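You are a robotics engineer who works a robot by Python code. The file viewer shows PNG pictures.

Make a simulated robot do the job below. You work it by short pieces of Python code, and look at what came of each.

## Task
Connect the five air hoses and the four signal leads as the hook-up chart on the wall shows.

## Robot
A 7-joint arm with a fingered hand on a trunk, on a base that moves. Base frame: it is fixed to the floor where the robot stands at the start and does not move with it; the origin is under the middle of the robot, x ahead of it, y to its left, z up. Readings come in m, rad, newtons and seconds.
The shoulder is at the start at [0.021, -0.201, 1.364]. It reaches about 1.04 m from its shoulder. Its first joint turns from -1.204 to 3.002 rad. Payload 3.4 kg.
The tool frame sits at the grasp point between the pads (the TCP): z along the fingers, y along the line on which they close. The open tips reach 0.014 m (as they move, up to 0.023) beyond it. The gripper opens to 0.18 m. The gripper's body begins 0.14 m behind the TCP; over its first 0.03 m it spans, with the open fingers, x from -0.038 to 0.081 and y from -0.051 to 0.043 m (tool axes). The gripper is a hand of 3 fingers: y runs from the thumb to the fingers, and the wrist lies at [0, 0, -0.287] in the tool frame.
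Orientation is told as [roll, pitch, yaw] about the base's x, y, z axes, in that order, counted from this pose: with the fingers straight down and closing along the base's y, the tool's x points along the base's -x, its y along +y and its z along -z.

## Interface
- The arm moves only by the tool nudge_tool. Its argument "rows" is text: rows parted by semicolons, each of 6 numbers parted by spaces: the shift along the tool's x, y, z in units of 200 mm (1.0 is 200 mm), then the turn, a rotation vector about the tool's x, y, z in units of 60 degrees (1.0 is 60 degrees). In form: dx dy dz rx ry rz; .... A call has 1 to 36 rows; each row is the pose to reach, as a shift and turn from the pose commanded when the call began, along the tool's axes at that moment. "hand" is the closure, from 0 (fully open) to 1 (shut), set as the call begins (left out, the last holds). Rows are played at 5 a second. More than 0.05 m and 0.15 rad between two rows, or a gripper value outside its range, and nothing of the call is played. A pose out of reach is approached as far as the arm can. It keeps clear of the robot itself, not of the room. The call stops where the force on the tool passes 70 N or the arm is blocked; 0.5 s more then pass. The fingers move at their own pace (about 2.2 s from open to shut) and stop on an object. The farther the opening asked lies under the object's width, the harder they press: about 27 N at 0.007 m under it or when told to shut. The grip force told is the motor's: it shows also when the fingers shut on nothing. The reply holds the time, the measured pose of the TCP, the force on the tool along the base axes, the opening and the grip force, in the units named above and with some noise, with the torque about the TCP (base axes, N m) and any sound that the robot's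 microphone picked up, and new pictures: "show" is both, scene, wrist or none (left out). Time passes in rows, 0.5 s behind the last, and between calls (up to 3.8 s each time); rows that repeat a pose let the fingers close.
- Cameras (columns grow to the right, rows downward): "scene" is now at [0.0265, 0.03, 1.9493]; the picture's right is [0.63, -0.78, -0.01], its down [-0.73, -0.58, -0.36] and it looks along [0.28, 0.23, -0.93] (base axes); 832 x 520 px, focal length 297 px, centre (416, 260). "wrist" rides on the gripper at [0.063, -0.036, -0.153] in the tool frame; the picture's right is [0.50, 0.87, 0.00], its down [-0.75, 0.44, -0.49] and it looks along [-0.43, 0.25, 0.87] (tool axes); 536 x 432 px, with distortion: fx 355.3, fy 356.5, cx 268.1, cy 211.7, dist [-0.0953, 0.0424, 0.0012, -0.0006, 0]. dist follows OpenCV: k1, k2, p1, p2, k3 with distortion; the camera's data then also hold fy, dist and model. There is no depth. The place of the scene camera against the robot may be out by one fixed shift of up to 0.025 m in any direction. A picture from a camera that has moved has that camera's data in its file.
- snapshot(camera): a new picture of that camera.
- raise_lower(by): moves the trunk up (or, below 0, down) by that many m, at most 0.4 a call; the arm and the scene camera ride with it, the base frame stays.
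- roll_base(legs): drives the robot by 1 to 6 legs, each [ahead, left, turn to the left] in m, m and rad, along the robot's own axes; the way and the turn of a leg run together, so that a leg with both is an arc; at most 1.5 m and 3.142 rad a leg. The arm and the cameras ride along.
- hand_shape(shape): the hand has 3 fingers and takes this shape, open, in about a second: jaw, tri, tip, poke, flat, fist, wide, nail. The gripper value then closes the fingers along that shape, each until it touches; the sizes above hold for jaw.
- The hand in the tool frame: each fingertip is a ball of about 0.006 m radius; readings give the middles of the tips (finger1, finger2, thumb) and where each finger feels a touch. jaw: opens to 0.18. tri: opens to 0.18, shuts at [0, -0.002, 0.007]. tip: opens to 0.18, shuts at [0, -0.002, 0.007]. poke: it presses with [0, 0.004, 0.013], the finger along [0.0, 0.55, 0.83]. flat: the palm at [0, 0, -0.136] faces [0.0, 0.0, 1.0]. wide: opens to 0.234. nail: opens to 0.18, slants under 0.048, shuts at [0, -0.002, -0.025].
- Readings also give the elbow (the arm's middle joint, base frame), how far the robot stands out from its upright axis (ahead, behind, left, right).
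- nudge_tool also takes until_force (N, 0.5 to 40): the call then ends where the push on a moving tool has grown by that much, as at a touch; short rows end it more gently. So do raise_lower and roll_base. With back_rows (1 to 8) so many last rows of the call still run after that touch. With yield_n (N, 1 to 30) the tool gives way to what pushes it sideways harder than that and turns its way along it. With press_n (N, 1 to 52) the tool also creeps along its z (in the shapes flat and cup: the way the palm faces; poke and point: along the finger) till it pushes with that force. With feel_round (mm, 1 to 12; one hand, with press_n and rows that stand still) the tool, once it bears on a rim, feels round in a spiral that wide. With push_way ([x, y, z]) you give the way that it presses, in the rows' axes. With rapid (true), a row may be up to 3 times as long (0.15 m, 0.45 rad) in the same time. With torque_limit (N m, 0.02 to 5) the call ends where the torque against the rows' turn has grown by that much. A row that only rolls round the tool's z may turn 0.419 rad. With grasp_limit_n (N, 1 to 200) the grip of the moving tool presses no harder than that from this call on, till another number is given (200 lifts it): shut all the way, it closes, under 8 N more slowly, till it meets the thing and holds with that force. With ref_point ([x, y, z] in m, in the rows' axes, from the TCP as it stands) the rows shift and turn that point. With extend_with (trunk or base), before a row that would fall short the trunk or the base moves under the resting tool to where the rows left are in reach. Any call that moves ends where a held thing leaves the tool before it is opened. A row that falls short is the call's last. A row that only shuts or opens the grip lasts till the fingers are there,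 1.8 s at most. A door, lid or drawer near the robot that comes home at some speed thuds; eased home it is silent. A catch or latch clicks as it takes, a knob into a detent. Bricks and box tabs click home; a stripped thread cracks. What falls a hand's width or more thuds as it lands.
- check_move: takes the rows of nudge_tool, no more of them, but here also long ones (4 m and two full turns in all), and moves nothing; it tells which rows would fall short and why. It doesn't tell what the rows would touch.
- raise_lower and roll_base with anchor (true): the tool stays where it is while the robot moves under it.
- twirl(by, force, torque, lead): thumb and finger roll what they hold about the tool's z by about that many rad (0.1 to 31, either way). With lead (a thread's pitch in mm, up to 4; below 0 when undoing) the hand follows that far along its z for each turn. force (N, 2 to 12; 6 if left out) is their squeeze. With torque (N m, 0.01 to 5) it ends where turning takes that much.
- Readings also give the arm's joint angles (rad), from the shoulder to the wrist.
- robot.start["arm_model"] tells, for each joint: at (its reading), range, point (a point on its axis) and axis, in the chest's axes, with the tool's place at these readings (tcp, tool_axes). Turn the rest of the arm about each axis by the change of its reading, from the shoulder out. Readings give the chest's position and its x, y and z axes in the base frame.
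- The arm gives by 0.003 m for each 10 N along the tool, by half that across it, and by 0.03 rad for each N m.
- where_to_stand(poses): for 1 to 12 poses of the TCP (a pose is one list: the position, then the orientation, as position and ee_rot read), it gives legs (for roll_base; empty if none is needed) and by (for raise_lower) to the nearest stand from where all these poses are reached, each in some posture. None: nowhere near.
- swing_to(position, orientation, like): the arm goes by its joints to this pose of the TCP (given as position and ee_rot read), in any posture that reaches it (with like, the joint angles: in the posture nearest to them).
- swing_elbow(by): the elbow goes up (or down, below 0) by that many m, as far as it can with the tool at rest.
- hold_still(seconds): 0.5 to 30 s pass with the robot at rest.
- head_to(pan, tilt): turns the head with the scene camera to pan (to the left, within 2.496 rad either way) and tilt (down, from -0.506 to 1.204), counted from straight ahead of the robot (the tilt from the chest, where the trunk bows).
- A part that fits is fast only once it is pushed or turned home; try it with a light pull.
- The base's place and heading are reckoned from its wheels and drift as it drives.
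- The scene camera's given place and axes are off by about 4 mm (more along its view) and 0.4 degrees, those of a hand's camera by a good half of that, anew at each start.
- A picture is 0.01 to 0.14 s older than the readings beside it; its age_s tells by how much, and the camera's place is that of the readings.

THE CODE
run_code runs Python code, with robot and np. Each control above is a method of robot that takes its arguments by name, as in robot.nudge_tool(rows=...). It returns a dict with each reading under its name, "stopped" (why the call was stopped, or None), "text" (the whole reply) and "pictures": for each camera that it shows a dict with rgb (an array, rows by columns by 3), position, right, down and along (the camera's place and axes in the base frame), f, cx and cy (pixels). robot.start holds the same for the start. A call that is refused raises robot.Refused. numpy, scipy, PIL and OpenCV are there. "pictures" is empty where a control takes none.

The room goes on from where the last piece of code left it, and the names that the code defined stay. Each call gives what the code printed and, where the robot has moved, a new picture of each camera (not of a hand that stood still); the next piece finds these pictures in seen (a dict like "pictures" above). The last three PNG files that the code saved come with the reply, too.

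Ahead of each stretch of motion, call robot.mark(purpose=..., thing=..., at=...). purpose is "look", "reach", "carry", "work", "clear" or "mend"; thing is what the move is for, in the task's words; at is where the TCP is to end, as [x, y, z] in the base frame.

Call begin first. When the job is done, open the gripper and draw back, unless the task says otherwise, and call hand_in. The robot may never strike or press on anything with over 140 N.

Request:
begin()

```text
The code runs in /workdir/runs/start0.
time: 0.0
position: [0.3494, -0.3421, 1.1477]
ee_rot: [0.001, 0.001, -0.003]
force: [0.0, -0.6, -0.3]
torque: [0.01, 0.01, 0.0]
width: 0.1799
gripper_force: 0.0
shape: jaw
fingertips: [[0.083, 0.048, 0.0081], [-0.083, 0.0483, 0.006], [0.0, -0.096, 0.0061]]
joint angles: [-0.34, 1.801, 0.424, 2.121, -1.351, 1.52, 2.203]
elbow: [0.0817, -0.5754, 1.451]
trunk travel left (down, up): [-0.469, 0.073]
robot x, y, heading: [0.0013, -0.0036, -0.003]
stands out: [0.443, 0.255, 0.236, 0.661]
chest position: [0.0043, -0.0077, 1.3631]
chest axes: [[1.0, 0.0, -0.0043], [0.0, 1.0, 0.0057], [0.0043, -0.0057, 1.0]]
head pan, tilt: [0.677, 1.201]
at 0 s; pictures: scene, wrist
```

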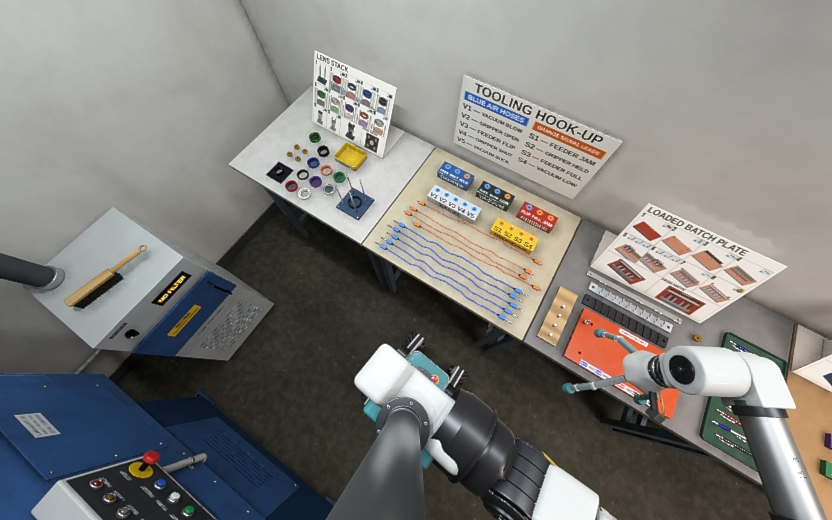

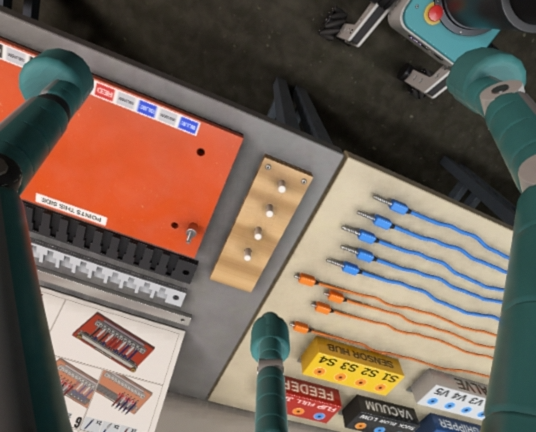

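```python
import json
for k,v in robot.start.items():
    if k not in ('pictures',): print(k, v)
for c,p in robot.start['pictures'].items():
    print(c, {k:(v if k!='rgb' else v.shape) for k,v in p.items()})
from PIL import Image
import cv2
im=Image.fromarray(robot.start['pictures']['scene']['rgb'])
im.crop((360,60,640,350)).resize((1400,1450),Image.LANCZOS).save('a.png')
print([m for m in dir(robot) if not m.startswith('_')])
```

```text
stopped None
text time: 0.0
position: [0.3494, -0.3421, 1.1477]
ee_rot: [0.001, 0.001, -0.003]
force: [0.0, -0.6, -0.3]
torque: [0.01, 0.01, 0.0]
width: 0.1799
gripper_force: 0.0
shape: jaw
fingertips: [[0.083, 0.048, 0.0081], [-0.083, 0.0483, 0.006], [0.0, -0.096, 0.0061]]
joint angles: [-0.34, 1.801, 0.424, 2.121, -1.351, 1.52, 2.203]
elbow: [0.0817, -0.5754, 1.451]
trunk travel left (down, up): [-0.469, 0.073]
robot x, y, heading: [0.0013, -0.0036, -0.003]
stands out: [0.443, 0.255, 0.236, 0.661]
chest position: [0.0043, -0.0077, 1.3631]
chest axes: [[1.0, 0.0, -0.0043], [0.0, 1.0, 0.0057], [0.0043, -0.0057, 1.0]]
head pan, tilt: [0.677, 1.201]
time 0.0
position [0.3494, -0.3421, 1.1477]
ee_rot [0.001, 0.001, -0.003]
force [0.0, -0.6, -0.3]
torque [0.01, 0.01, 0.0]
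width 0.1799
gripper_force 0.0
shape jaw
fingertips [[0.083, 0.048, 0.0081], [-0.083, 0.0483, 0.006], [0.0, -0.096, 0.0061]]
joint angles [-0.34, 1.801, 0.424, 2.121, -1.351, 1.52, 2.203]
elbow [0.0817, -0.5754, 1.451]
trunk travel left (down, up) [-0.469, 0.073]
robot x, y, heading [0.0013, -0.0036, -0.003]
stands out [0.443, 0.255, 0.236, 0.661]
chest position [0.0043, -0.0077, 1.3631]
chest axes [[1.0, 0.0, -0.0043], [0.0, 1.0, 0.0057], [0.0043, -0.0057, 1.0]]
head pan, tilt [0.677, 1.201]
arm_model {'at': [-0.34016, 1.8017, 0.42412, 2.12058, -1.35176, 1.52088, 2.20313], 'range': [[-1.15192, 2.96706], [-0.40143, 2.56563], [-2.56563, 2.56563], [0.03491, 2.51327], [-2.86234, 2.86234], [-2.00713, 2.00713], [-3.00197, 3.00197]], 'point': [[0.0179, -0.1183, 0.0013], [0.0179, -0.1933, 0.0017], [0.0267, -0.3055, 0.0272], [0.079, -0.5643, 0.0893], [0.1895, -0.5224, 0.0907], [0.3452, -0.3267, 0.0773], [0.3454, -0.3272, 0.0224]], 'axis': [[0.0, -1.0, 0.0057], [-0.9432, 0.0019, 0.3322], [0.076, -0.9722, 0.2214], [-0.0934, 0.2141, 0.9723], [0.8067, 0.5887, -0.0521], [-0.5899, 0.8074, -0.011], [0.0047, -0.0101, -0.9999]], 'slides': [False, False, False, False, False, False, False], 'tcp': [0.3465, -0.3296, -0.2098], 'tool_axes': [[-1.0, 0.0014, -0.0047], [0.0014, 0.9999, -0.0101], [0.0047, -0.0101, -0.9999]]}
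scene {'position': array([0.0265, 0.03  , 1.9493]), 'right': array([ 0.6267, -0.7793, -0.0054]), 'down': array([-0.7269, -0.582 , -0.3645]), 'along': array([ 0.281 ,  0.2323, -0.9312]), 'f': 296.8, 'cx': 416.0, 'cy': 260.0, 'age_s': 0.045, 'rgb': (520, 832, 3)}
wrist {'position': array([ 0.2874, -0.3785,  1.2996]), 'right': array([-0.4982,  0.8671,  0.0018]), 'down': array([0.7554, 0.433 , 0.4917]), 'along': array([ 0.4255,  0.2464, -0.8708]), 'f': 355.3, 'cx': 268.1, 'cy': 211.7, 'fy': 356.5, 'dist': array([-0.0953,  0.0424,  0.0012, -0.0006,  0.    ]), 'model': 'radial', 'age_s': 0.042, 'rgb': (432, 536, 3)}
['Refused', 'start']
at 0 s; pictures: a.png
```

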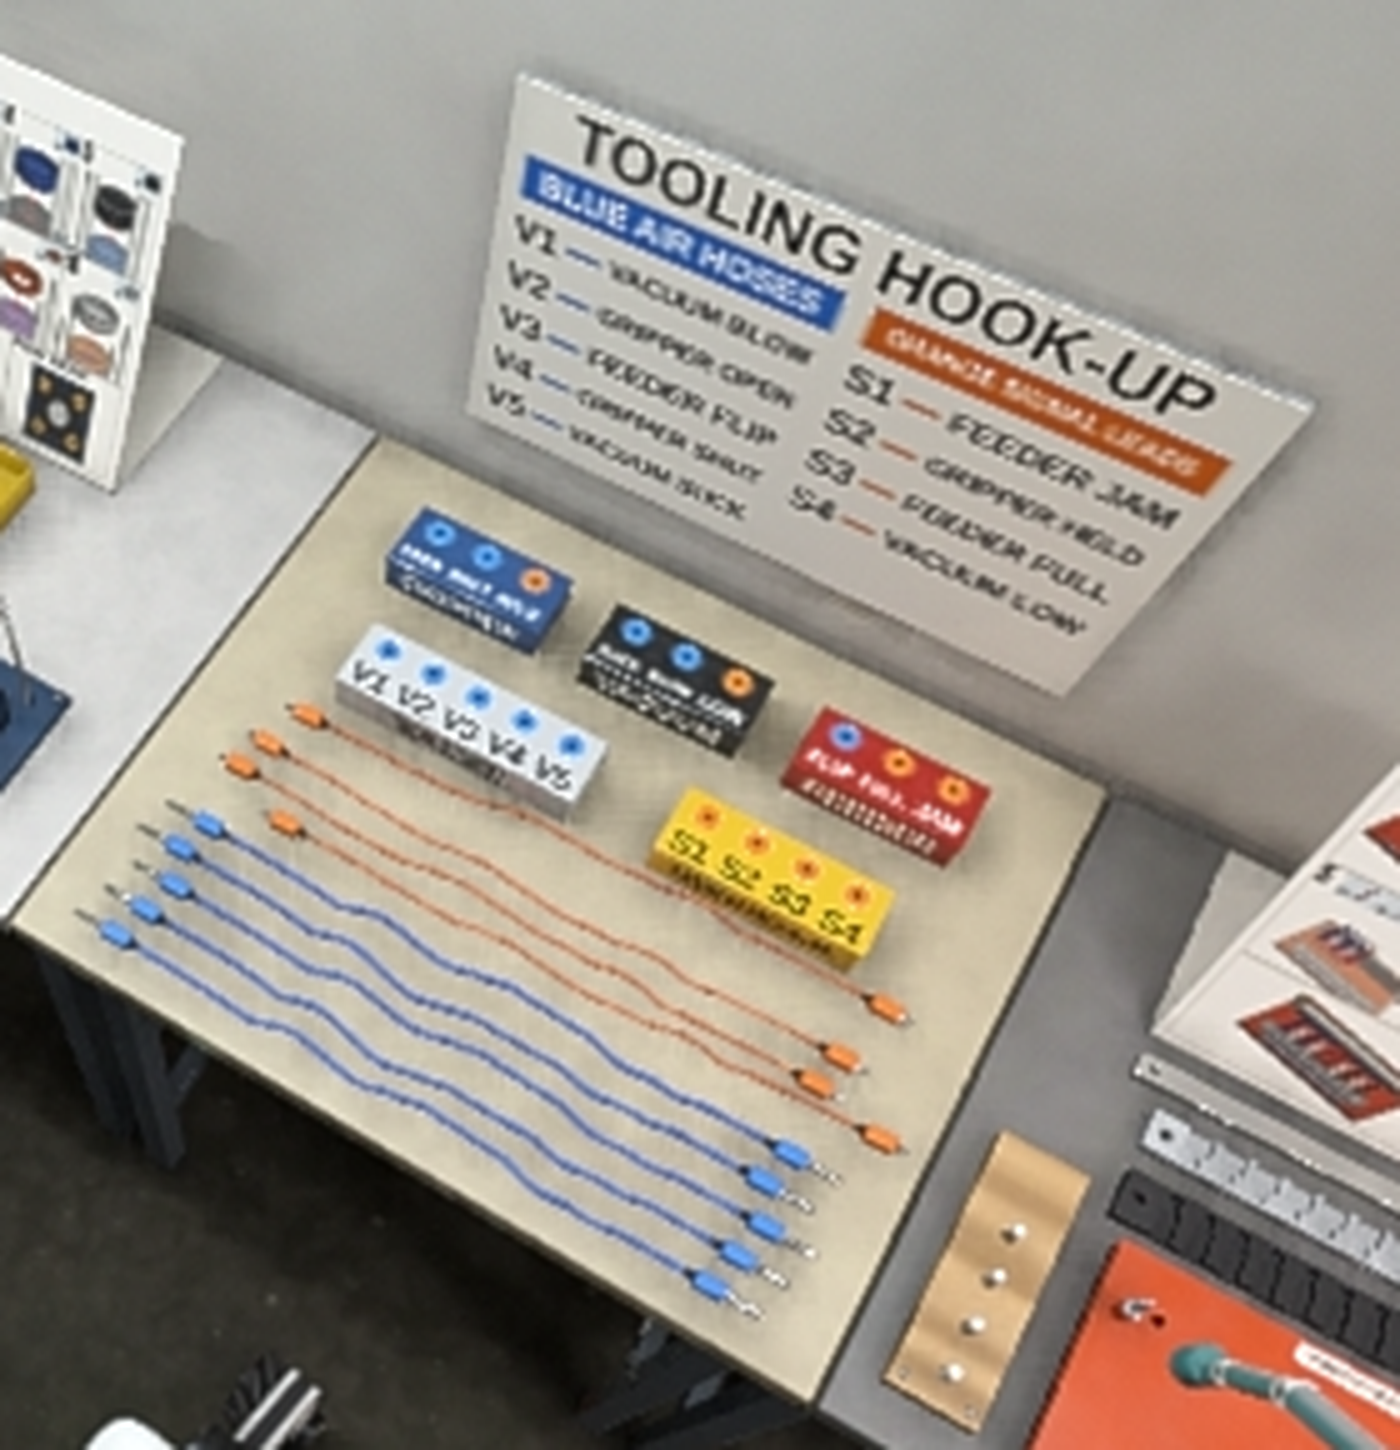

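```python
from scipy.spatial.transform import Rotation as Rot
def ray(p,u,v):
    if 'dist' in p and p.get('dist') is not None:
        K=np.array([[p['f'],0,p['cx']],[0,p['fy'],p['cy']],[0,0,1]])
        x,y=cv2.undistortPoints(np.array([[[u,v]]],float),K,np.array(p['dist']))[0,0]
    else:
        x=(u-p['cx'])/p['f']; y=(v-p['cy'])/p['f']
    d=x*np.array(p['right'])+y*np.array(p['down'])+np.array(p['along'])
    return np.array(p['position']), d/np.linalg.norm(d)
def proj(p,X):
    X=np.atleast_2d(X)-np.array(p['position'])
    c=np.stack([X@p['right'],X@p['down'],X@p['along']],1)
    x=c[:,0]/c[:,2]; y=c[:,1]/c[:,2]
    if 'dist' in p and p.get('dist') is not None:
        k1,k2,p1,p2,k3=p['dist']; r2=x*x+y*y; s=1+k1*r2+k2*r2*r2+k3*r2**3
        x,y=x*s+2*p1*x*y+p2*(r2+2*x*x), y*s+p1*(r2+2*y*y)+2*p2*x*y
        return np.stack([p['f']*x+p['cx'],p['fy']*y+p['cy']],1)
    return np.stack([p['f']*x+p['cx'],p['f']*y+p['cy']],1)
def onz(p,u,v,z):
    o,d=ray(p,u,v); return o+d*(z-o[2])/d[2]
def tri(obs):
    A=np.zeros((3,3));b=np.zeros(3);rs=[]
    for p,u,v in obs:
        o,d=ray(p,u,v);M=np.eye(3)-np.outer(d,d);A+=M;b+=M@o;rs.append((M,o))
    X=np.linalg.solve(A,b)
    return X,[float(np.linalg.norm(M@(X-o))) for M,o in rs]
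np.set_printoptions(precision=4,suppress=True,linewidth=160)
S0=robot.start['pictures']['scene'];W0=robot.start['pictures']['wrist']
def crop(p,box,s,name,grid=0):
    rgb=p['rgb'] if isinstance(p,dict) else p
    im=Image.fromarray(rgb.astype(np.uint8)).crop(box).resize((int((box[2]-box[0])*s),int((box[3]-box[1])*s)),Image.BICUBIC)
    if grid:
        from PIL import ImageDraw
        d=ImageDraw.Draw(im)
        for u in range((box[0]//grid+1)*grid,box[2],grid):
            x=(u+0.5-box[0])*s; d.line([(x,0),(x,8)],fill=(255,0,255)); d.text((x+2,8),str(u),fill=(255,0,255))
        for v in range((box[1]//grid+1)*grid,box[3],grid):
            y=(v+0.5-box[1])*s; d.line([(0,y),(8,y)],fill=(255,0,255)); d.text((10,y-5),str(v),fill=(255,0,255))
    im.save(name); return im
crop(W0,(240,140,536,432),4,'a.png',20)
def s5(x,y): return (360+x/5-0.5,60+y/5-0.5)
for nm,(a,b) in {'corner':((815,1400),(345,151)),'b5':((708,1283),(399,207)),'b1':((790,1155),(351,269)),'o4':((882,1139),(307,280)),'o1':((887,1008),(300,328))}.items():
    print(nm,tri([(S0,*s5(*a)),(W0,*b)]))
```

```text
corner (array([ 0.3775, -0.1942,  0.808 ]), [0.006259385604041407, 0.006259385604041358])
b5 (array([ 0.3978, -0.0821,  0.8344]), [0.010931753359995362, 0.010931753359995258])
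b1 (array([ 0.5209, -0.0796,  0.8425]), [0.013652686675429765, 0.013652686675429758])
o4 (array([ 0.5748, -0.1293,  0.8442]), [0.013194110920311107, 0.013194110920310998])
o1 (array([ 0.6723, -0.0787,  0.8456]), [0.014582672337115826, 0.014582672337115677])
at 0 s; pictures: a.png
```

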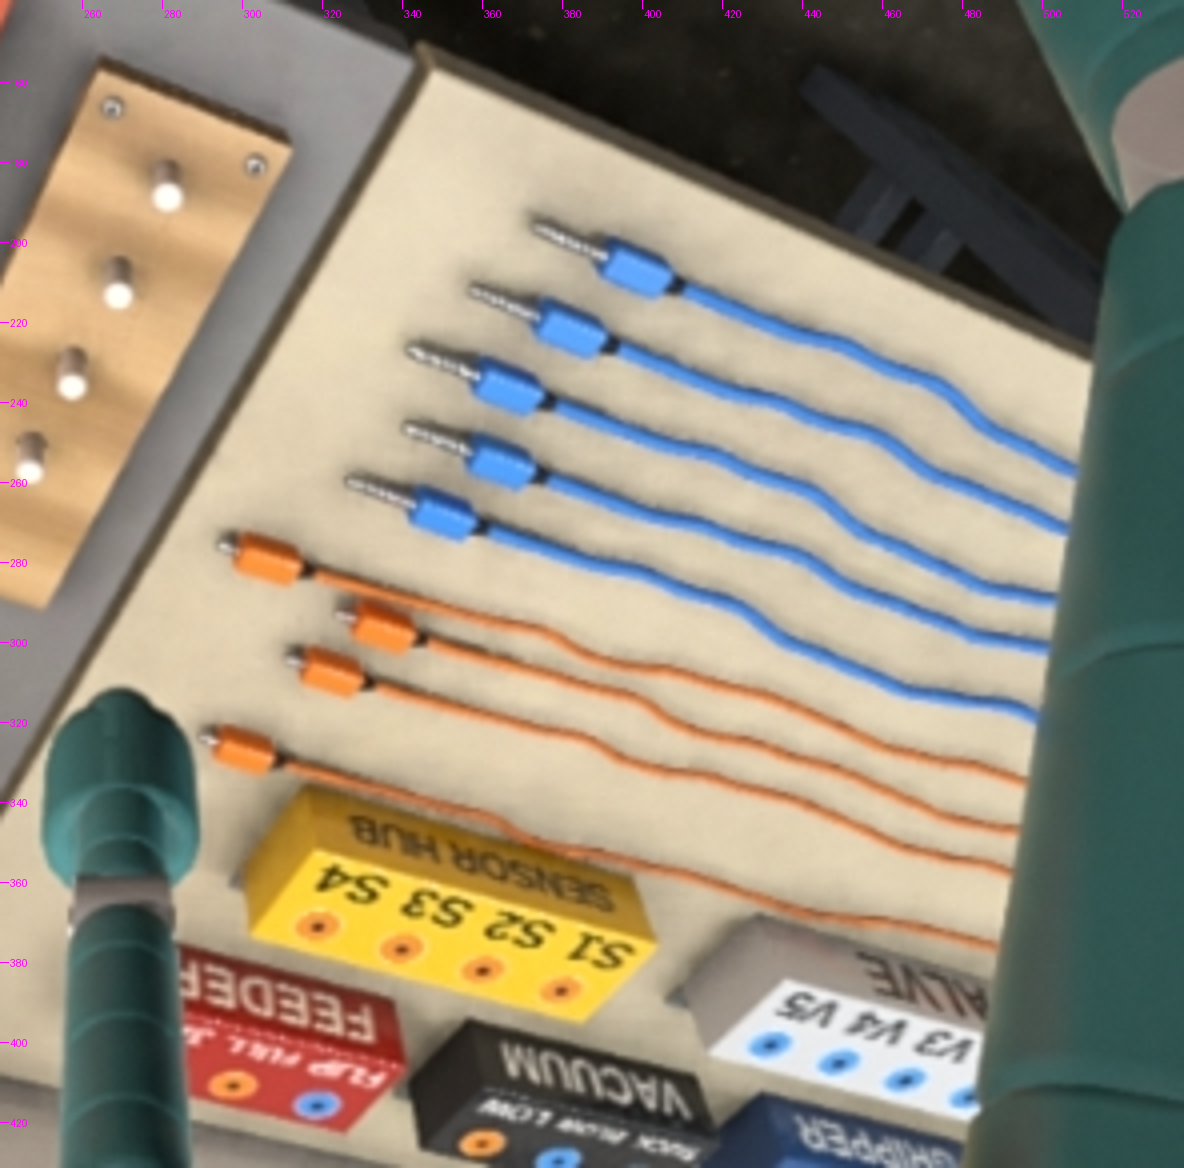

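```python
def avg(cam,n=6):
    ps=[robot.snapshot(camera=cam) for _ in range(n)]
    p=dict(ps[-1]['pictures'][cam]); p['rgb']=np.mean([q['pictures'][cam]['rgb'].astype(float) for q in ps],0).round().astype(np.uint8)
    for k in ('position','right','down','along'): p[k]=np.mean([q['pictures'][cam][k] for q in ps],0)
    return p,ps[-1]
S0a,r=avg('scene'); W0a,r=avg('wrist')
print(r['text'])
R0=np.diag([-1.,1,-1])
def Rof(e): return Rot.from_euler('xyz',e).as_matrix()@R0
def eof(R): return Rot.from_matrix(R@R0.T).as_euler('xyz')
P=np.array(r['position']);R=Rof(r['ee_rot'])
tips=P+np.array(r['fingertips'])@R.T
print(tips,proj(S0a,tips))
print(proj(W0a,tips))
crop(S0a,(540,300,740,440),6,'a.png',10)
crop(S0a,(370,140,590,345),6,'b.png',10)
```

```text
taken
Traceback (most recent call last):
  File "code3", line 12, in <module>
    P=np.array(r['position']);R=Rof(r['ee_rot'])
               ~^^^^^^^^^^^^
KeyError: 'position'
at 0 s; pictures: none, as the robot has not moved
```

```python
r=robot.start
P=np.array(r['position']);R=Rof(r['ee_rot'])
tips=P+np.array(r['fingertips'])@R.T
print(tips,proj(S0a,tips))
print(proj(W0a,tips))
print({k:v for k,v in W0a.items() if k!='rgb'})
print('cam in tool',R.T@(W0['position']-P),R.T@W0['right'],R.T@W0['down'],R.T@W0['along'])
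crop(S0a,(540,300,740,440),6,'a.png',10)
crop(S0a,(370,140,590,345),6,'b.png',10)
crop(W0a,(0,0,536,432),2.5,'c.png',20)
```

```text
[[ 0.2665 -0.2938  1.1397]
 [ 0.4325 -0.294   1.1417]
 [ 0.3491 -0.4381  1.1415]] [[577.9761 382.9548]
 [607.8967 330.4862]
 [646.9784 394.3725]]
[[457.2027  80.7049]
 [269.1044 321.877 ]
 [ 77.9512  80.6276]]
{'position': array([ 0.2874, -0.3785,  1.2996]), 'right': array([-0.4982,  0.8671,  0.0018]), 'down': array([0.7554, 0.433 , 0.4917]), 'along': array([ 0.4255,  0.2464, -0.8708]), 'f': 355.3, 'cx': 268.1, 'cy': 211.7, 'fy': 356.5, 'dist': array([-0.0953,  0.0424,  0.0012, -0.0006,  0.    ]), 'model': 'radial', 'age_s': 0.042}
cam in tool [ 0.062  -0.0364 -0.1519] [ 0.5008  0.8656 -0.0004] [-0.7536  0.4358 -0.492 ] [-0.4256  0.2468  0.8706]
at 0 s; pictures: a.png, b.png, c.png
```

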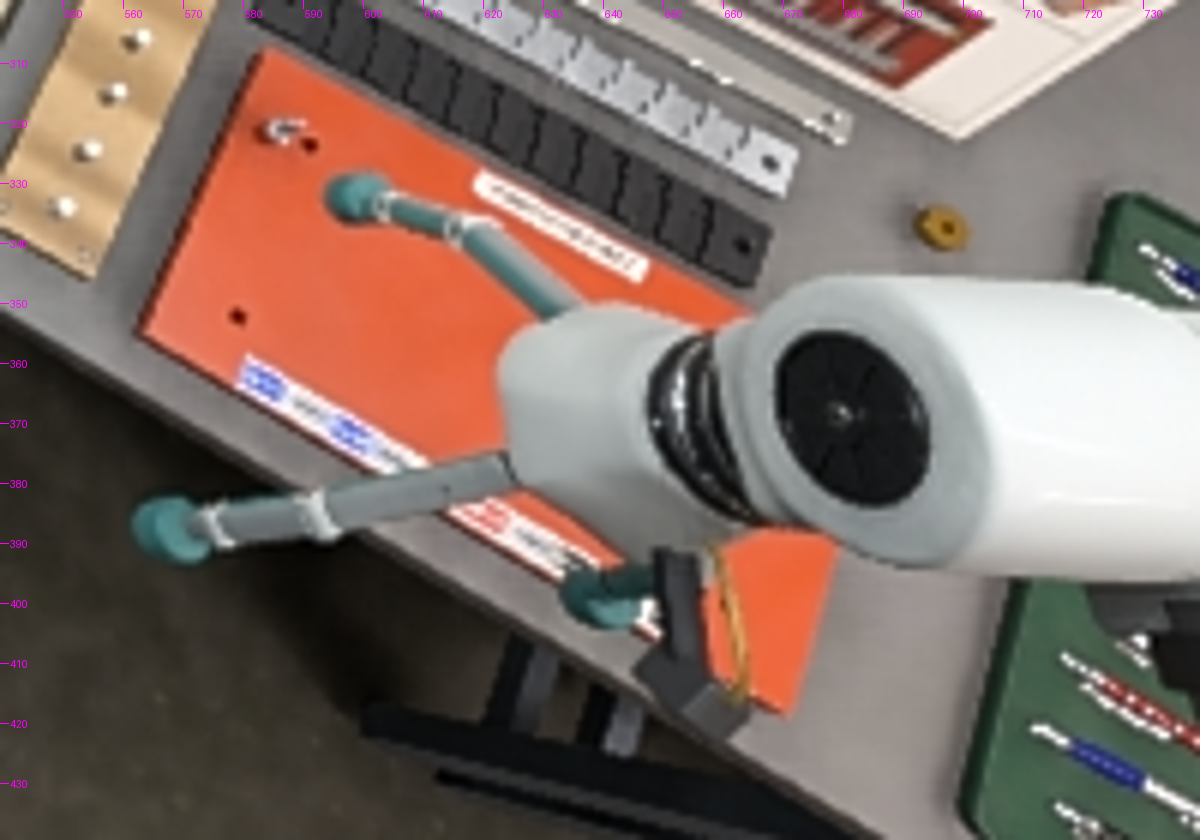

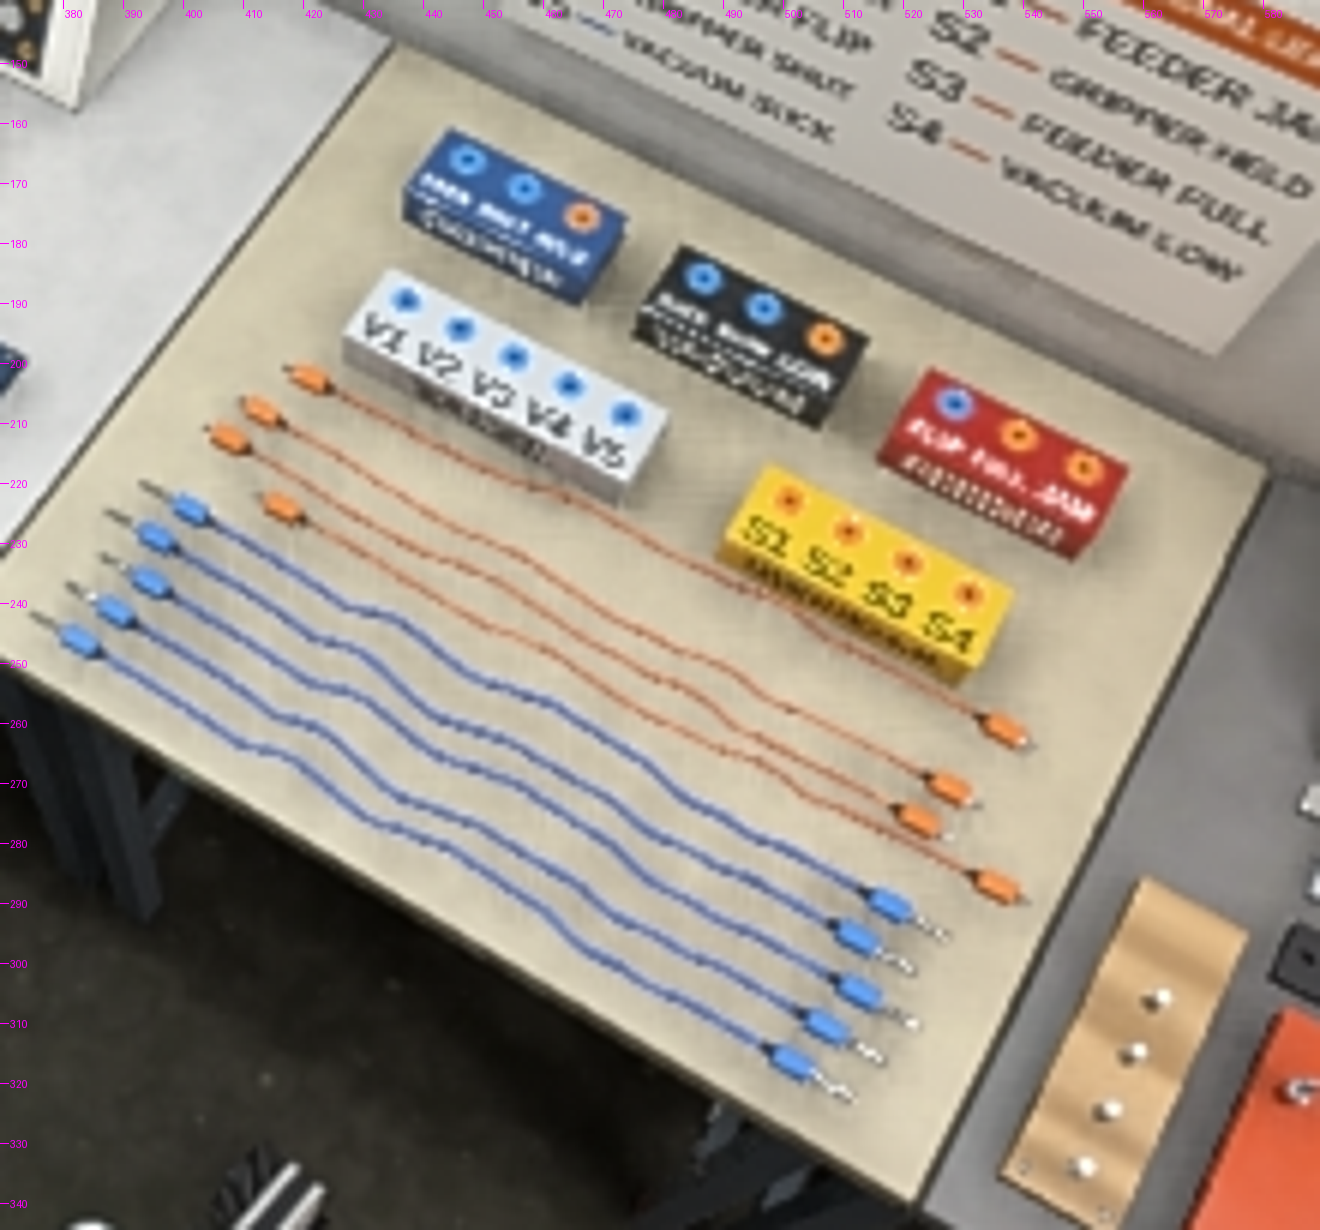

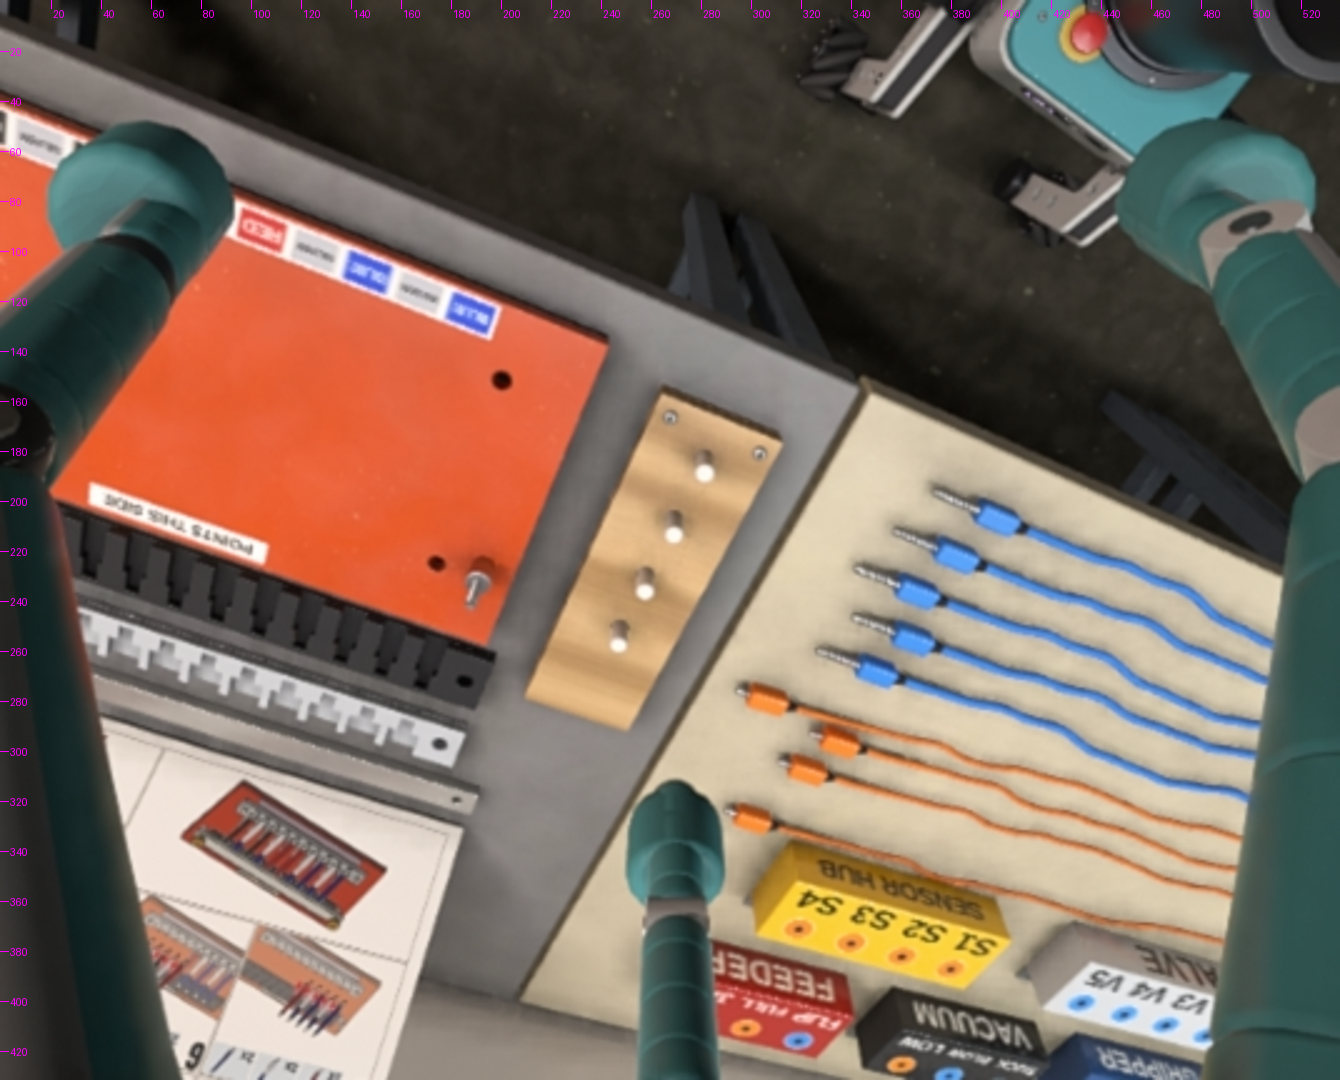

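```python
from scipy.optimize import least_squares
def s6(x,y): return (370+x/6-0.5,140+y/6-0.5)
def w4(x,y): return (240+x/4-0.5,140+y/4-0.5)
def sa(x,y): return (540+x/6-0.5,300+y/6-0.5)
def w25(x,y): return (x/2.5-0.5,y/2.5-0.5)
cor={'b5':(s6(793,1062),w4(637,269)),'b4':(s6(826,1025),w4(571,330)),'b3':(s6(859,992),w4(509,389)),'b2':(s6(857,937),w4(502,464)),'b1':(s6(890,905),w4(443,516)),
'o4':(s6(997,886),w4(268,560)),'o3':(s6(921,821),w4(385,628)),'o2':(s6(950,789),w4(332,674)),'o1':(s6(1005,729),w4(245,750)),
'S4':(s6(968,594),w4(318,927)),'S3':(s6(908,562),w4(402,949)),'S2':(s6(848,530),w4(483,970)),'S1':(s6(790,499),w4(561,990)),
'V5':(s6(626,414),w4(770,1044)),'V4':(s6(570,385),w4(839,1062)),'V3':(s6(514,356),w4(905,1080)),
'FLIP':(s6(955,403),w4(317,1105)),'FULL':(s6(1019,435),w4(233,1085)),'LOW':(s6(825,339),w4(482,1143)),
'h1':(sa(238,317),w25(502,380)),'h2':(sa(310,145),w25(436,563)),'h3':(sa(742,244),None),'p1':(s6(1085,1167),w25(705,473)),'p4':(s6(1160,998),w25(618,644))}
cor={k:v for k,v in cor.items() if v[1]}
def shifted(p,d):
    q=dict(p); q['position']=np.array(p['position'])+d; return q
def res(d):
    S=shifted(S0a,d); out=[]
    for k,(a,b) in cor.items():
        X,_=tri([(S,*a),(W0a,*b)]); out+=list(proj(S,X)[0]-a)+list(proj(W0a,X)[0]-b)
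    out+=list(0.3*(proj(S,tips[0])[0]-sa(165,525)))+list(0.3*(proj(S,tips[1])[0]-sa(345,195)))
    return np.r_[out,d/0.02]
sol=least_squares(res,np.zeros(3));print(sol.x,np.abs(sol.fun).max())
SO=sol.x
S=shifted(S0a,SO)
for k,(a,b) in cor.items(): print(k,tri([(S,*a),(W0a,*b)]))
```

```text
[ 0.0202 -0.0141  0.0144] 1.011727361879359
b5 (array([ 0.4019, -0.0978,  0.8626]), [0.0003086314619111498, 0.0003086314619109871])
b4 (array([ 0.4344, -0.1014,  0.8609]), [0.0005564452458878953, 0.0005564452458877286])
b3 (array([ 0.4653, -0.1062,  0.8618]), [9.258710642189524e-06, 9.258710642436949e-06])
b2 (array([ 0.4949, -0.0864,  0.8606]), [0.00027129822701501747, 0.00027129822701491804])
b1 (array([ 0.526 , -0.0916,  0.861 ]), [8.410151568498786e-07, 8.410151565927752e-07])
o4 (array([ 0.5802, -0.1385,  0.8591]), [0.00029369832924613037, 0.00029369832924630113])
o3 (array([ 0.5861, -0.0772,  0.861 ]), [0.0007611363473718222, 0.0007611363473717541])
o2 (array([ 0.6185, -0.0808,  0.8595]), [3.540291434633965e-05, 3.540291434627942e-05])
o1 (array([ 0.6777, -0.0872,  0.8578]), [0.0008063562388265072, 0.0008063562388264355])
S4 (array([ 0.7297, -0.0163,  0.8891]), [0.000250936907694223, 0.00025093690769407864])
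S3 (array([0.7249, 0.0274, 0.8889]), [6.21825527868917e-05, 6.218255278680321e-05])
S2 (array([0.7207, 0.0718, 0.8881]), [0.00022649097448187446, 0.00022649097448206574])
S1 (array([0.7159, 0.1154, 0.888 ]), [0.0005700710236367236, 0.0005700710236366081])
V5 (array([0.7016, 0.2407, 0.8875]), [0.00046999983536463735, 0.00046999983536478567])
V4 (array([0.6965, 0.2846, 0.8875]), [0.00041728847666044086, 0.0004172884766600233])
V3 (array([0.6922, 0.3294, 0.8868]), [1.737961327299982e-05, 1.7379613272839613e-05])
FLIP (array([0.852 , 0.0668, 0.8879]), [3.8820737263822506e-05, 3.8820737264004646e-05])
FULL (array([0.8573, 0.0191, 0.8879]), [3.26620898879162e-05, 3.266208988786984e-05])
LOW (array([0.8407, 0.1656, 0.8873]), [0.00021998493303315234, 0.00021998493303329217])
h1 (array([ 0.4615, -0.3757,  0.8762]), [9.811585640535876e-05, 9.811585640549373e-05])
h2 (array([ 0.5789, -0.3631,  0.8751]), [5.960318812859376e-05, 5.960318812850602e-05])
p1 (array([ 0.4507, -0.2635,  0.8861]), [0.000645956511100731, 0.0006459565111007446])
p4 (array([ 0.5704, -0.2499,  0.8832]), [0.0011431570152699785, 0.0011431570152700818])
at 0 s; pictures: none, as the robot has not moved
```

```python
portpx={'OPEN':(467,159),'SHUT':(524,187),'HELD':(582,216),'SUCK':(704,277),'BLOW':(764,307),'LOW':(825,339),'FLIP':(955,403),'FULL':(1019,435),'JAM':(1085,467),
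'V1':(406,300),'V2':(460,328),'V3':(514,356),'V4':(570,385),'V5':(626,414),'S1':(790,499),'S2':(848,530),'S3':(908,562),'S4':(968,594)}
port0={k:onz(S,*s6(*v),0.888) for k,v in portpx.items()}
plugpx={'o1L':(309,379),'o2L':(262,409),'o3L':(229,438),'o4L':(282,508),'b1L':(190,510),'b2L':(155,538),'b3L':(150,582),'b4L':(115,611),'b5L':(79,641),
'b5R':(793,1062),'b4R':(826,1025),'b3R':(859,992),'b2R':(857,937),'b1R':(890,905),'o4R':(997,886),'o3R':(921,821),'o2R':(950,789),'o1R':(1005,729)}
plug0={k:onz(S,*s6(*v),0.860) for k,v in plugpx.items()}
for k,v in {**port0,**plug0}.items(): print(k,v)
for c in [(395,45),(1268,470),(915,1203),(0,660),(0,555)]: print(onz(S,*s6(*c),0.853))
def topview(p,z,x0,x1,y0,y1,res=0.001,name=None,grid=0.05):
    xs=np.arange(x1,x0,-res); ys=np.arange(y1,y0,-res)
    XX,YY=np.meshgrid(xs,ys,indexing='ij')
    uv=proj(p,np.stack([XX.ravel(),YY.ravel(),np.full(XX.size,z)],1)).astype(np.float32)
    im=cv2.remap(p['rgb'],uv[:,0].reshape(XX.shape),uv[:,1].reshape(XX.shape),cv2.INTER_CUBIC)
    im=np.ascontiguousarray(im)
    if grid:
        for x in np.arange(np.ceil(x0/grid)*grid,x1,grid):
            i=int(round((x1-x)/res)); cv2.line(im,(0,i),(10,i),(255,0,255),1); cv2.putText(im,'%.3f'%x,(12,i+4),0,0.4,(255,0,255),1)
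        for y in np.arange(np.ceil(y0/grid)*grid,y1,grid):
            j=int(round((y1-y)/res)); cv2.line(im,(j,0),(j,10),(255,0,255),1); cv2.putText(im,'%.3f'%y,(j-18,22),0,0.4,(255,0,255),1)
    if name: Image.fromarray(im).save(name)
    return im
topview(S,0.86,0.2,1.1,-0.4,0.8,0.001,'a.png');
topview(W0a,0.86,0.35,0.75,-0.25,0.2,0.0004,'b.png');
```

```text
OPEN [0.8076 0.4565 0.888 ]
SHUT [0.8134 0.4087 0.888 ]
HELD [0.8189 0.3605 0.888 ]
SUCK [0.8301 0.2615 0.888 ]
BLOW [0.8355 0.2139 0.888 ]
LOW [0.8399 0.1656 0.888 ]
FLIP [0.8519 0.0668 0.888 ]
FULL [0.8573 0.0191 0.888 ]
JAM [ 0.8635 -0.029   0.888 ]
V1 [0.6811 0.4168 0.888 ]
V2 [0.6863 0.3726 0.888 ]
V3 [0.6914 0.329  0.888 ]
V4 [0.6967 0.2844 0.888 ]
V5 [0.7019 0.2405 0.888 ]
S1 [0.7166 0.1152 0.888 ]
S2 [0.721  0.0717 0.888 ]
S3 [0.7256 0.0274 0.888 ]
S4 [ 0.7301 -0.0162  0.888 ]
o1L [0.6005 0.441  0.86  ]
o2L [0.5601 0.4518 0.86  ]
o3L [0.527  0.4551 0.86  ]
o4L [0.5068 0.3907 0.86  ]
b1L [0.4654 0.4399 0.86  ]
b2L [0.4334 0.4448 0.86  ]
b3L [0.4055 0.4256 0.86  ]
b4L [0.3738 0.4301 0.86  ]
b5L [0.3415 0.4345 0.86  ]
b5R [ 0.403 -0.098  0.86 ]
b4R [ 0.4353 -0.1015  0.86  ]
b3R [ 0.466  -0.1063  0.86  ]
b2R [ 0.4954 -0.0865  0.86  ]
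b1R [ 0.5264 -0.0917  0.86  ]
o4R [ 0.5801 -0.1384  0.86  ]
o3R [ 0.5874 -0.0775  0.86  ]
o2R [ 0.6182 -0.0808  0.86  ]
o1R [ 0.6774 -0.0873  0.86  ]
[0.8853 0.5807 0.853 ]
[ 0.9685 -0.1324  0.853 ]
[ 0.3794 -0.2026  0.853 ]
[0.2992 0.4699 0.853 ]
[0.3584 0.5233 0.853 ]
at 0 s; pictures: a.png, b.png
```

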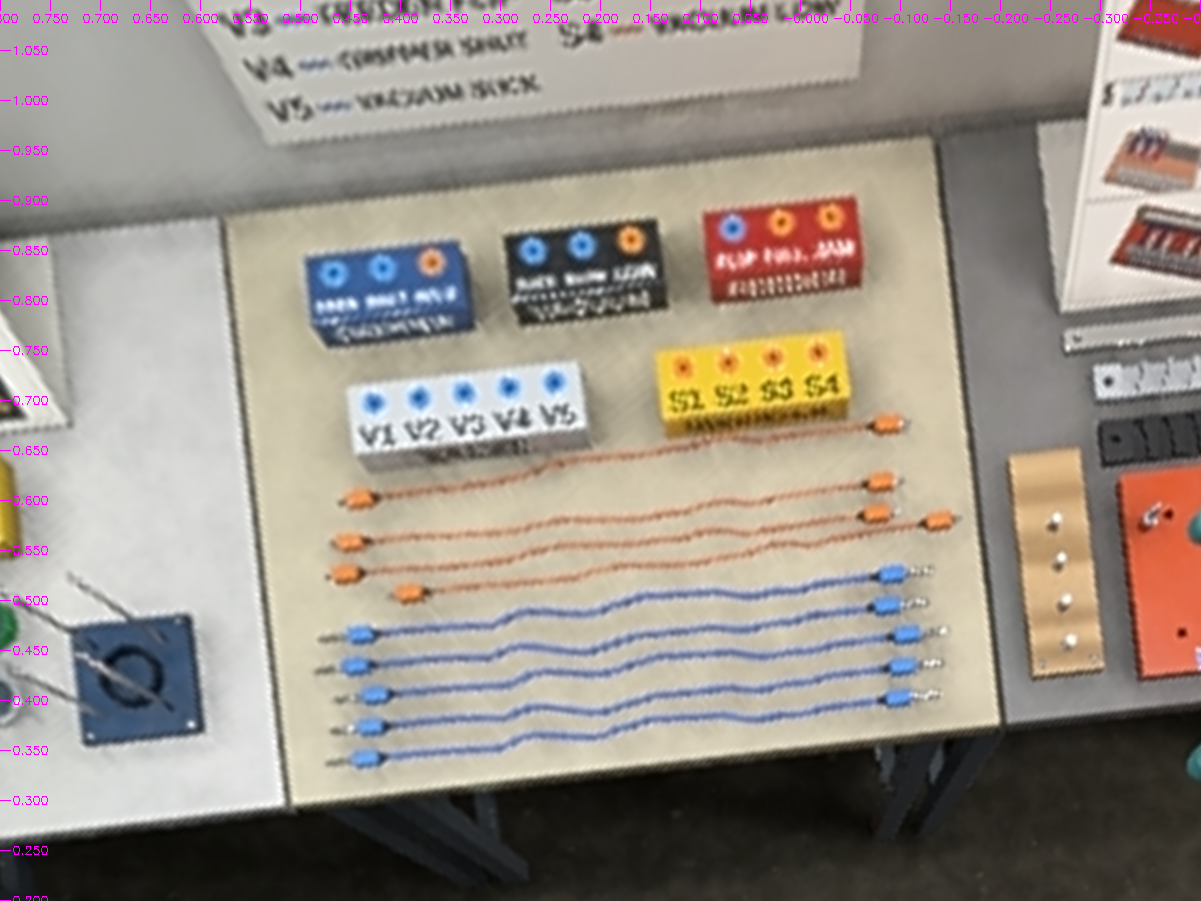

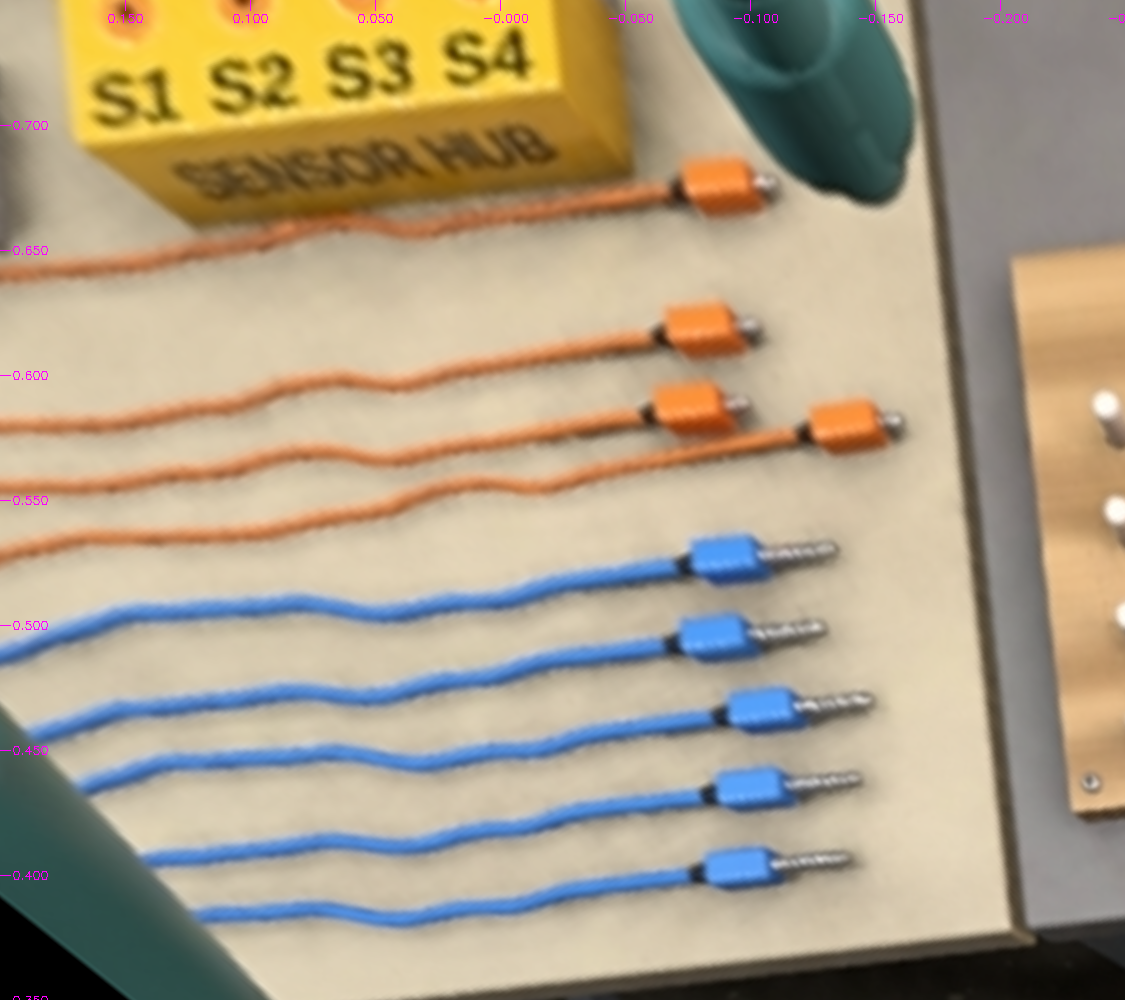

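```python
AM=robot.start['arm_model']
q_at=np.array(AM['at']);RNG=np.array(AM['range']);PT=np.array(AM['point']);AX=np.array(AM['axis']);AX/=np.linalg.norm(AX,axis=1)[:,None]
TCP0=np.array(AM['tcp']);TA0=np.array(AM['tool_axes']).T
def fk(q,full=False):
    Rm=np.eye(3);t=np.zeros(3);pts=[];axs=[]
    for i in range(7):
        pts.append(Rm@PT[i]+t);axs.append(Rm@AX[i])
        Ri=Rot.from_rotvec(AX[i]*(q[i]-q_at[i])).as_matrix()
        t=Rm@(PT[i]-Ri@PT[i])+t;Rm=Rm@Ri
    if full: return Rm@TCP0+t,Rm@TA0,np.array(pts),np.array(axs)
    return Rm@TCP0+t,Rm@TA0
def ik(Pw,Rw,chest,q0,iters=80,wmid=0.02):
    cp,cR=chest;p=cR.T@(Pw-cp);Rt=cR.T@Rw;q=np.array(q0,float)
    mid=RNG.mean(1);half=(RNG[:,1]-RNG[:,0])/2
    for it in range(iters):
        a,b,pts,axs=fk(q,True)
        e=np.r_[p-a,0.3*Rot.from_matrix(Rt@b.T).as_rotvec()]
        J=np.r_[np.cross(axs,a-pts).T,0.3*axs.T]
        Jp=J.T@np.linalg.inv(J@J.T+1e-4*np.eye(6))
        dq=Jp@e+(np.eye(7)-Jp@J)@(-wmid*((q-mid)/half)**5)
        dq*=min(1,0.3/np.abs(dq).max());q=np.clip(q+dq,RNG[:,0],RNG[:,1])
        if np.linalg.norm(e)<1e-5 and it>5: break
    return q,np.linalg.norm(e)
def Rz(a): return Rot.from_euler('z',a).as_matrix()
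BA=0.113
def Rpick(pin_yaw,alpha):
    d=np.array([np.cos(pin_yaw),np.sin(pin_yaw),0]);dn=np.array([0,0,-1.])
    z=np.cos(alpha)*d+np.sin(alpha)*dn; x=-np.sin(alpha)*d+np.cos(alpha)*dn
    return np.stack([x,np.cross(z,x),z],1)
def Rins(yaw,alpha):
    d=np.array([np.cos(yaw),np.sin(yaw),0]);dn=np.array([0,0,-1.])
    z=np.cos(alpha)*dn+np.sin(alpha)*d; x=-np.sin(alpha)*dn+np.cos(alpha)*d
    return np.stack([x,np.cross(z,x),z],1)
def slerp(Ra,Rb,t): return Rot.from_rotvec(t*Rot.from_matrix(Rb@Ra.T).as_rotvec()).as_matrix()@Ra
def follow(q,Pa,Ra,Pb,Rb,ch,n=8):
    worst=0
    for t in np.linspace(0,1,n+1)[1:]:
        q,e=ik(Pa+t*(Pb-Pa),slerp(Ra,Rb,t),ch,q,30);worst=max(worst,e)
    return q,worst
al=np.radians(52)
for bx,by,h in [(0,0.25,0.113),(0.03,0.35,0.113),(0.05,0.2,0.3),(0.08,0.3,0.113)]:
    ch=(np.array([bx,by,1.363]),Rz(h));print('stand',bx,by,h)
    Ph=ch[0]+ch[1]@TCP0;Rh=ch[1]@TA0
    q=q_at;Pc,Rc=Ph,Rh
    seq=[('o1L',plug0['o1L'],Rpick(BA+np.pi/2,al)),('b5L',plug0['b5L'],Rpick(BA+np.pi/2,al)),('V1',port0['V1']+[0,0,.02],Rins(BA,al)),('OPEN',port0['OPEN']+[0,0,.02],Rins(BA,al)),('JAM',port0['JAM']+[0,0,.02],Rins(BA,al)),('o1R',plug0['o1R'],Rpick(BA-np.pi/2,al)),('b5R',plug0['b5R'],Rpick(BA-np.pi/2,al)),('S4',port0['S4']+[0,0,.02],Rins(BA,al))]
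    for n,Pn,Rn in seq:
        q,e=follow(q,Pc,Rc,Pn,Rn,ch);Pc,Rc=Pn,Rn
        print('  ',n,q.round(2),round(e,4),(ch[0]+ch[1]@fk(q,True)[2][3]).round(2))
```

```text
stand 0 0.25 0.113
   o1L [-1.15  2.57  0.55  1.53  0.45  0.32 -0.62] 0.3661 [ 0.37 -0.1   1.48]
   b5L [-1.15  2.57  0.54  2.04 -0.59 -0.22  0.35] 0.3427 [ 0.37 -0.1   1.48]
   V1 [-1.15  2.57  0.63  1.95  0.29 -1.29 -2.12] 0.4614 [ 0.37 -0.1   1.48]
   OPEN [-1.15  2.57  0.66  1.66  0.35 -1.06 -2.2 ] 0.5467 [ 0.37 -0.1   1.48]
   JAM [-1.15  2.57  0.14  1.09 -0.94 -0.31 -1.12] 0.4868 [ 0.37 -0.11  1.47]
   o1R [-1.15  2.57 -0.31  1.39 -2.86 -0.38  0.55] 0.5447 [ 0.36 -0.12  1.47]
   b5R [-1.15  2.57 -0.17  2.02 -2.83  0.01  0.46] 0.5396 [ 0.37 -0.12  1.47]
   S4 [-1.15  2.3   0.64  1.69 -2.86  0.56  0.51] 0.3978 [ 0.33 -0.18  1.45]
stand 0.03 0.35 0.113
   o1L [-1.15  2.57  0.42  1.62  0.58  0.36 -0.84] 0.2668 [ 0.4  -0.    1.47]
   b5L [-1.15  2.57  0.4   2.06 -1.05 -0.21  0.68] 0.244 [ 0.4  -0.    1.47]
   V1 [-1.15  2.57  0.52  2.02  0.16 -1.24 -2.11] 0.3479 [0.4  0.   1.48]
   OPEN [-1.15  2.57  0.57  1.71  0.24 -0.99 -2.19] 0.4268 [0.4  0.   1.48]
   JAM [-1.15  2.56  0.01  1.04 -1.29 -0.39 -0.76] 0.3709 [ 0.4  -0.01  1.47]
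   o1R [-1.15  2.57 -0.4   1.44 -2.86 -0.24  0.33] 0.4725 [ 0.39 -0.02  1.47]
   b5R [-1.15  2.5   0.16  1.94 -2.05  1.01 -1.68] 0.462 [ 0.39 -0.03  1.46]
   S4 [-1.15  1.99  0.74  1.69 -2.86  0.37  0.23] 0.1921 [ 0.28 -0.16  1.42]
stand 0.05 0.2 0.3
   o1L [-1.15  2.57  0.63  1.66  0.23  0.12 -0.41] 0.3168 [ 0.48 -0.07  1.48]
   b5L [-1.15  2.57  0.46  2.17 -0.49 -0.5   0.38] 0.3064 [ 0.48 -0.07  1.47]
   V1 [-1.15  2.57  0.61  2.02  0.39 -1.4  -2.02] 0.4161 [ 0.48 -0.07  1.48]
   OPEN [-1.15  2.57  0.62  1.71  0.44 -1.13 -2.15] 0.4731 [ 0.48 -0.07  1.48]
   JAM [-1.15  2.52 -0.05  1.43 -0.54 -0.55 -1.45] 0.4093 [ 0.47 -0.11  1.46]
   o1R [-1.15  2.57  0.33  1.3  -1.46  1.04 -2.2 ] 0.162 [ 0.48 -0.08  1.47]
   b5R [-1.15  2.57  0.32  2.09 -1.92  1.14 -1.34] 0.1417 [ 0.48 -0.08  1.47]
   S4 [-1.15  2.17  0.48  1.95 -2.86  0.83  0.64] 0.083 [ 0.43 -0.21  1.43]
stand 0.08 0.3 0.113
   o1L [-1.15  2.57  0.58  1.74  0.3   0.17 -0.6 ] 0.2897 [ 0.45 -0.05  1.48]
   b5L [-1.15  2.57  0.39  2.24 -0.63 -0.45  0.29] 0.2755 [ 0.45 -0.05  1.47]
   V1 [-1.15  2.57  0.57  2.15  0.22 -1.45 -2.05] 0.4059 [ 0.45 -0.05  1.48]
   OPEN [-1.15  2.57  0.62  1.84  0.29 -1.17 -2.16] 0.4598 [ 0.45 -0.05  1.48]
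   JAM [-1.15  2.56 -0.01  1.3  -0.88 -0.48 -1.21] 0.3971 [ 0.45 -0.06  1.47]
   o1R [-1.15  2.57 -0.32  1.58 -2.86 -0.23  0.49] 0.5014 [ 0.44 -0.07  1.47]
   b5R [-1.15  2.57  0.24  2.1  -2.09  1.12 -1.46] 0.4923 [ 0.45 -0.06  1.47]
   S4 [-1.15  2.02  0.66  1.89 -2.86  0.58  0.36] 0.1395 [ 0.34 -0.2   1.42]
at 0 s; pictures: none, as the robot has not moved
```

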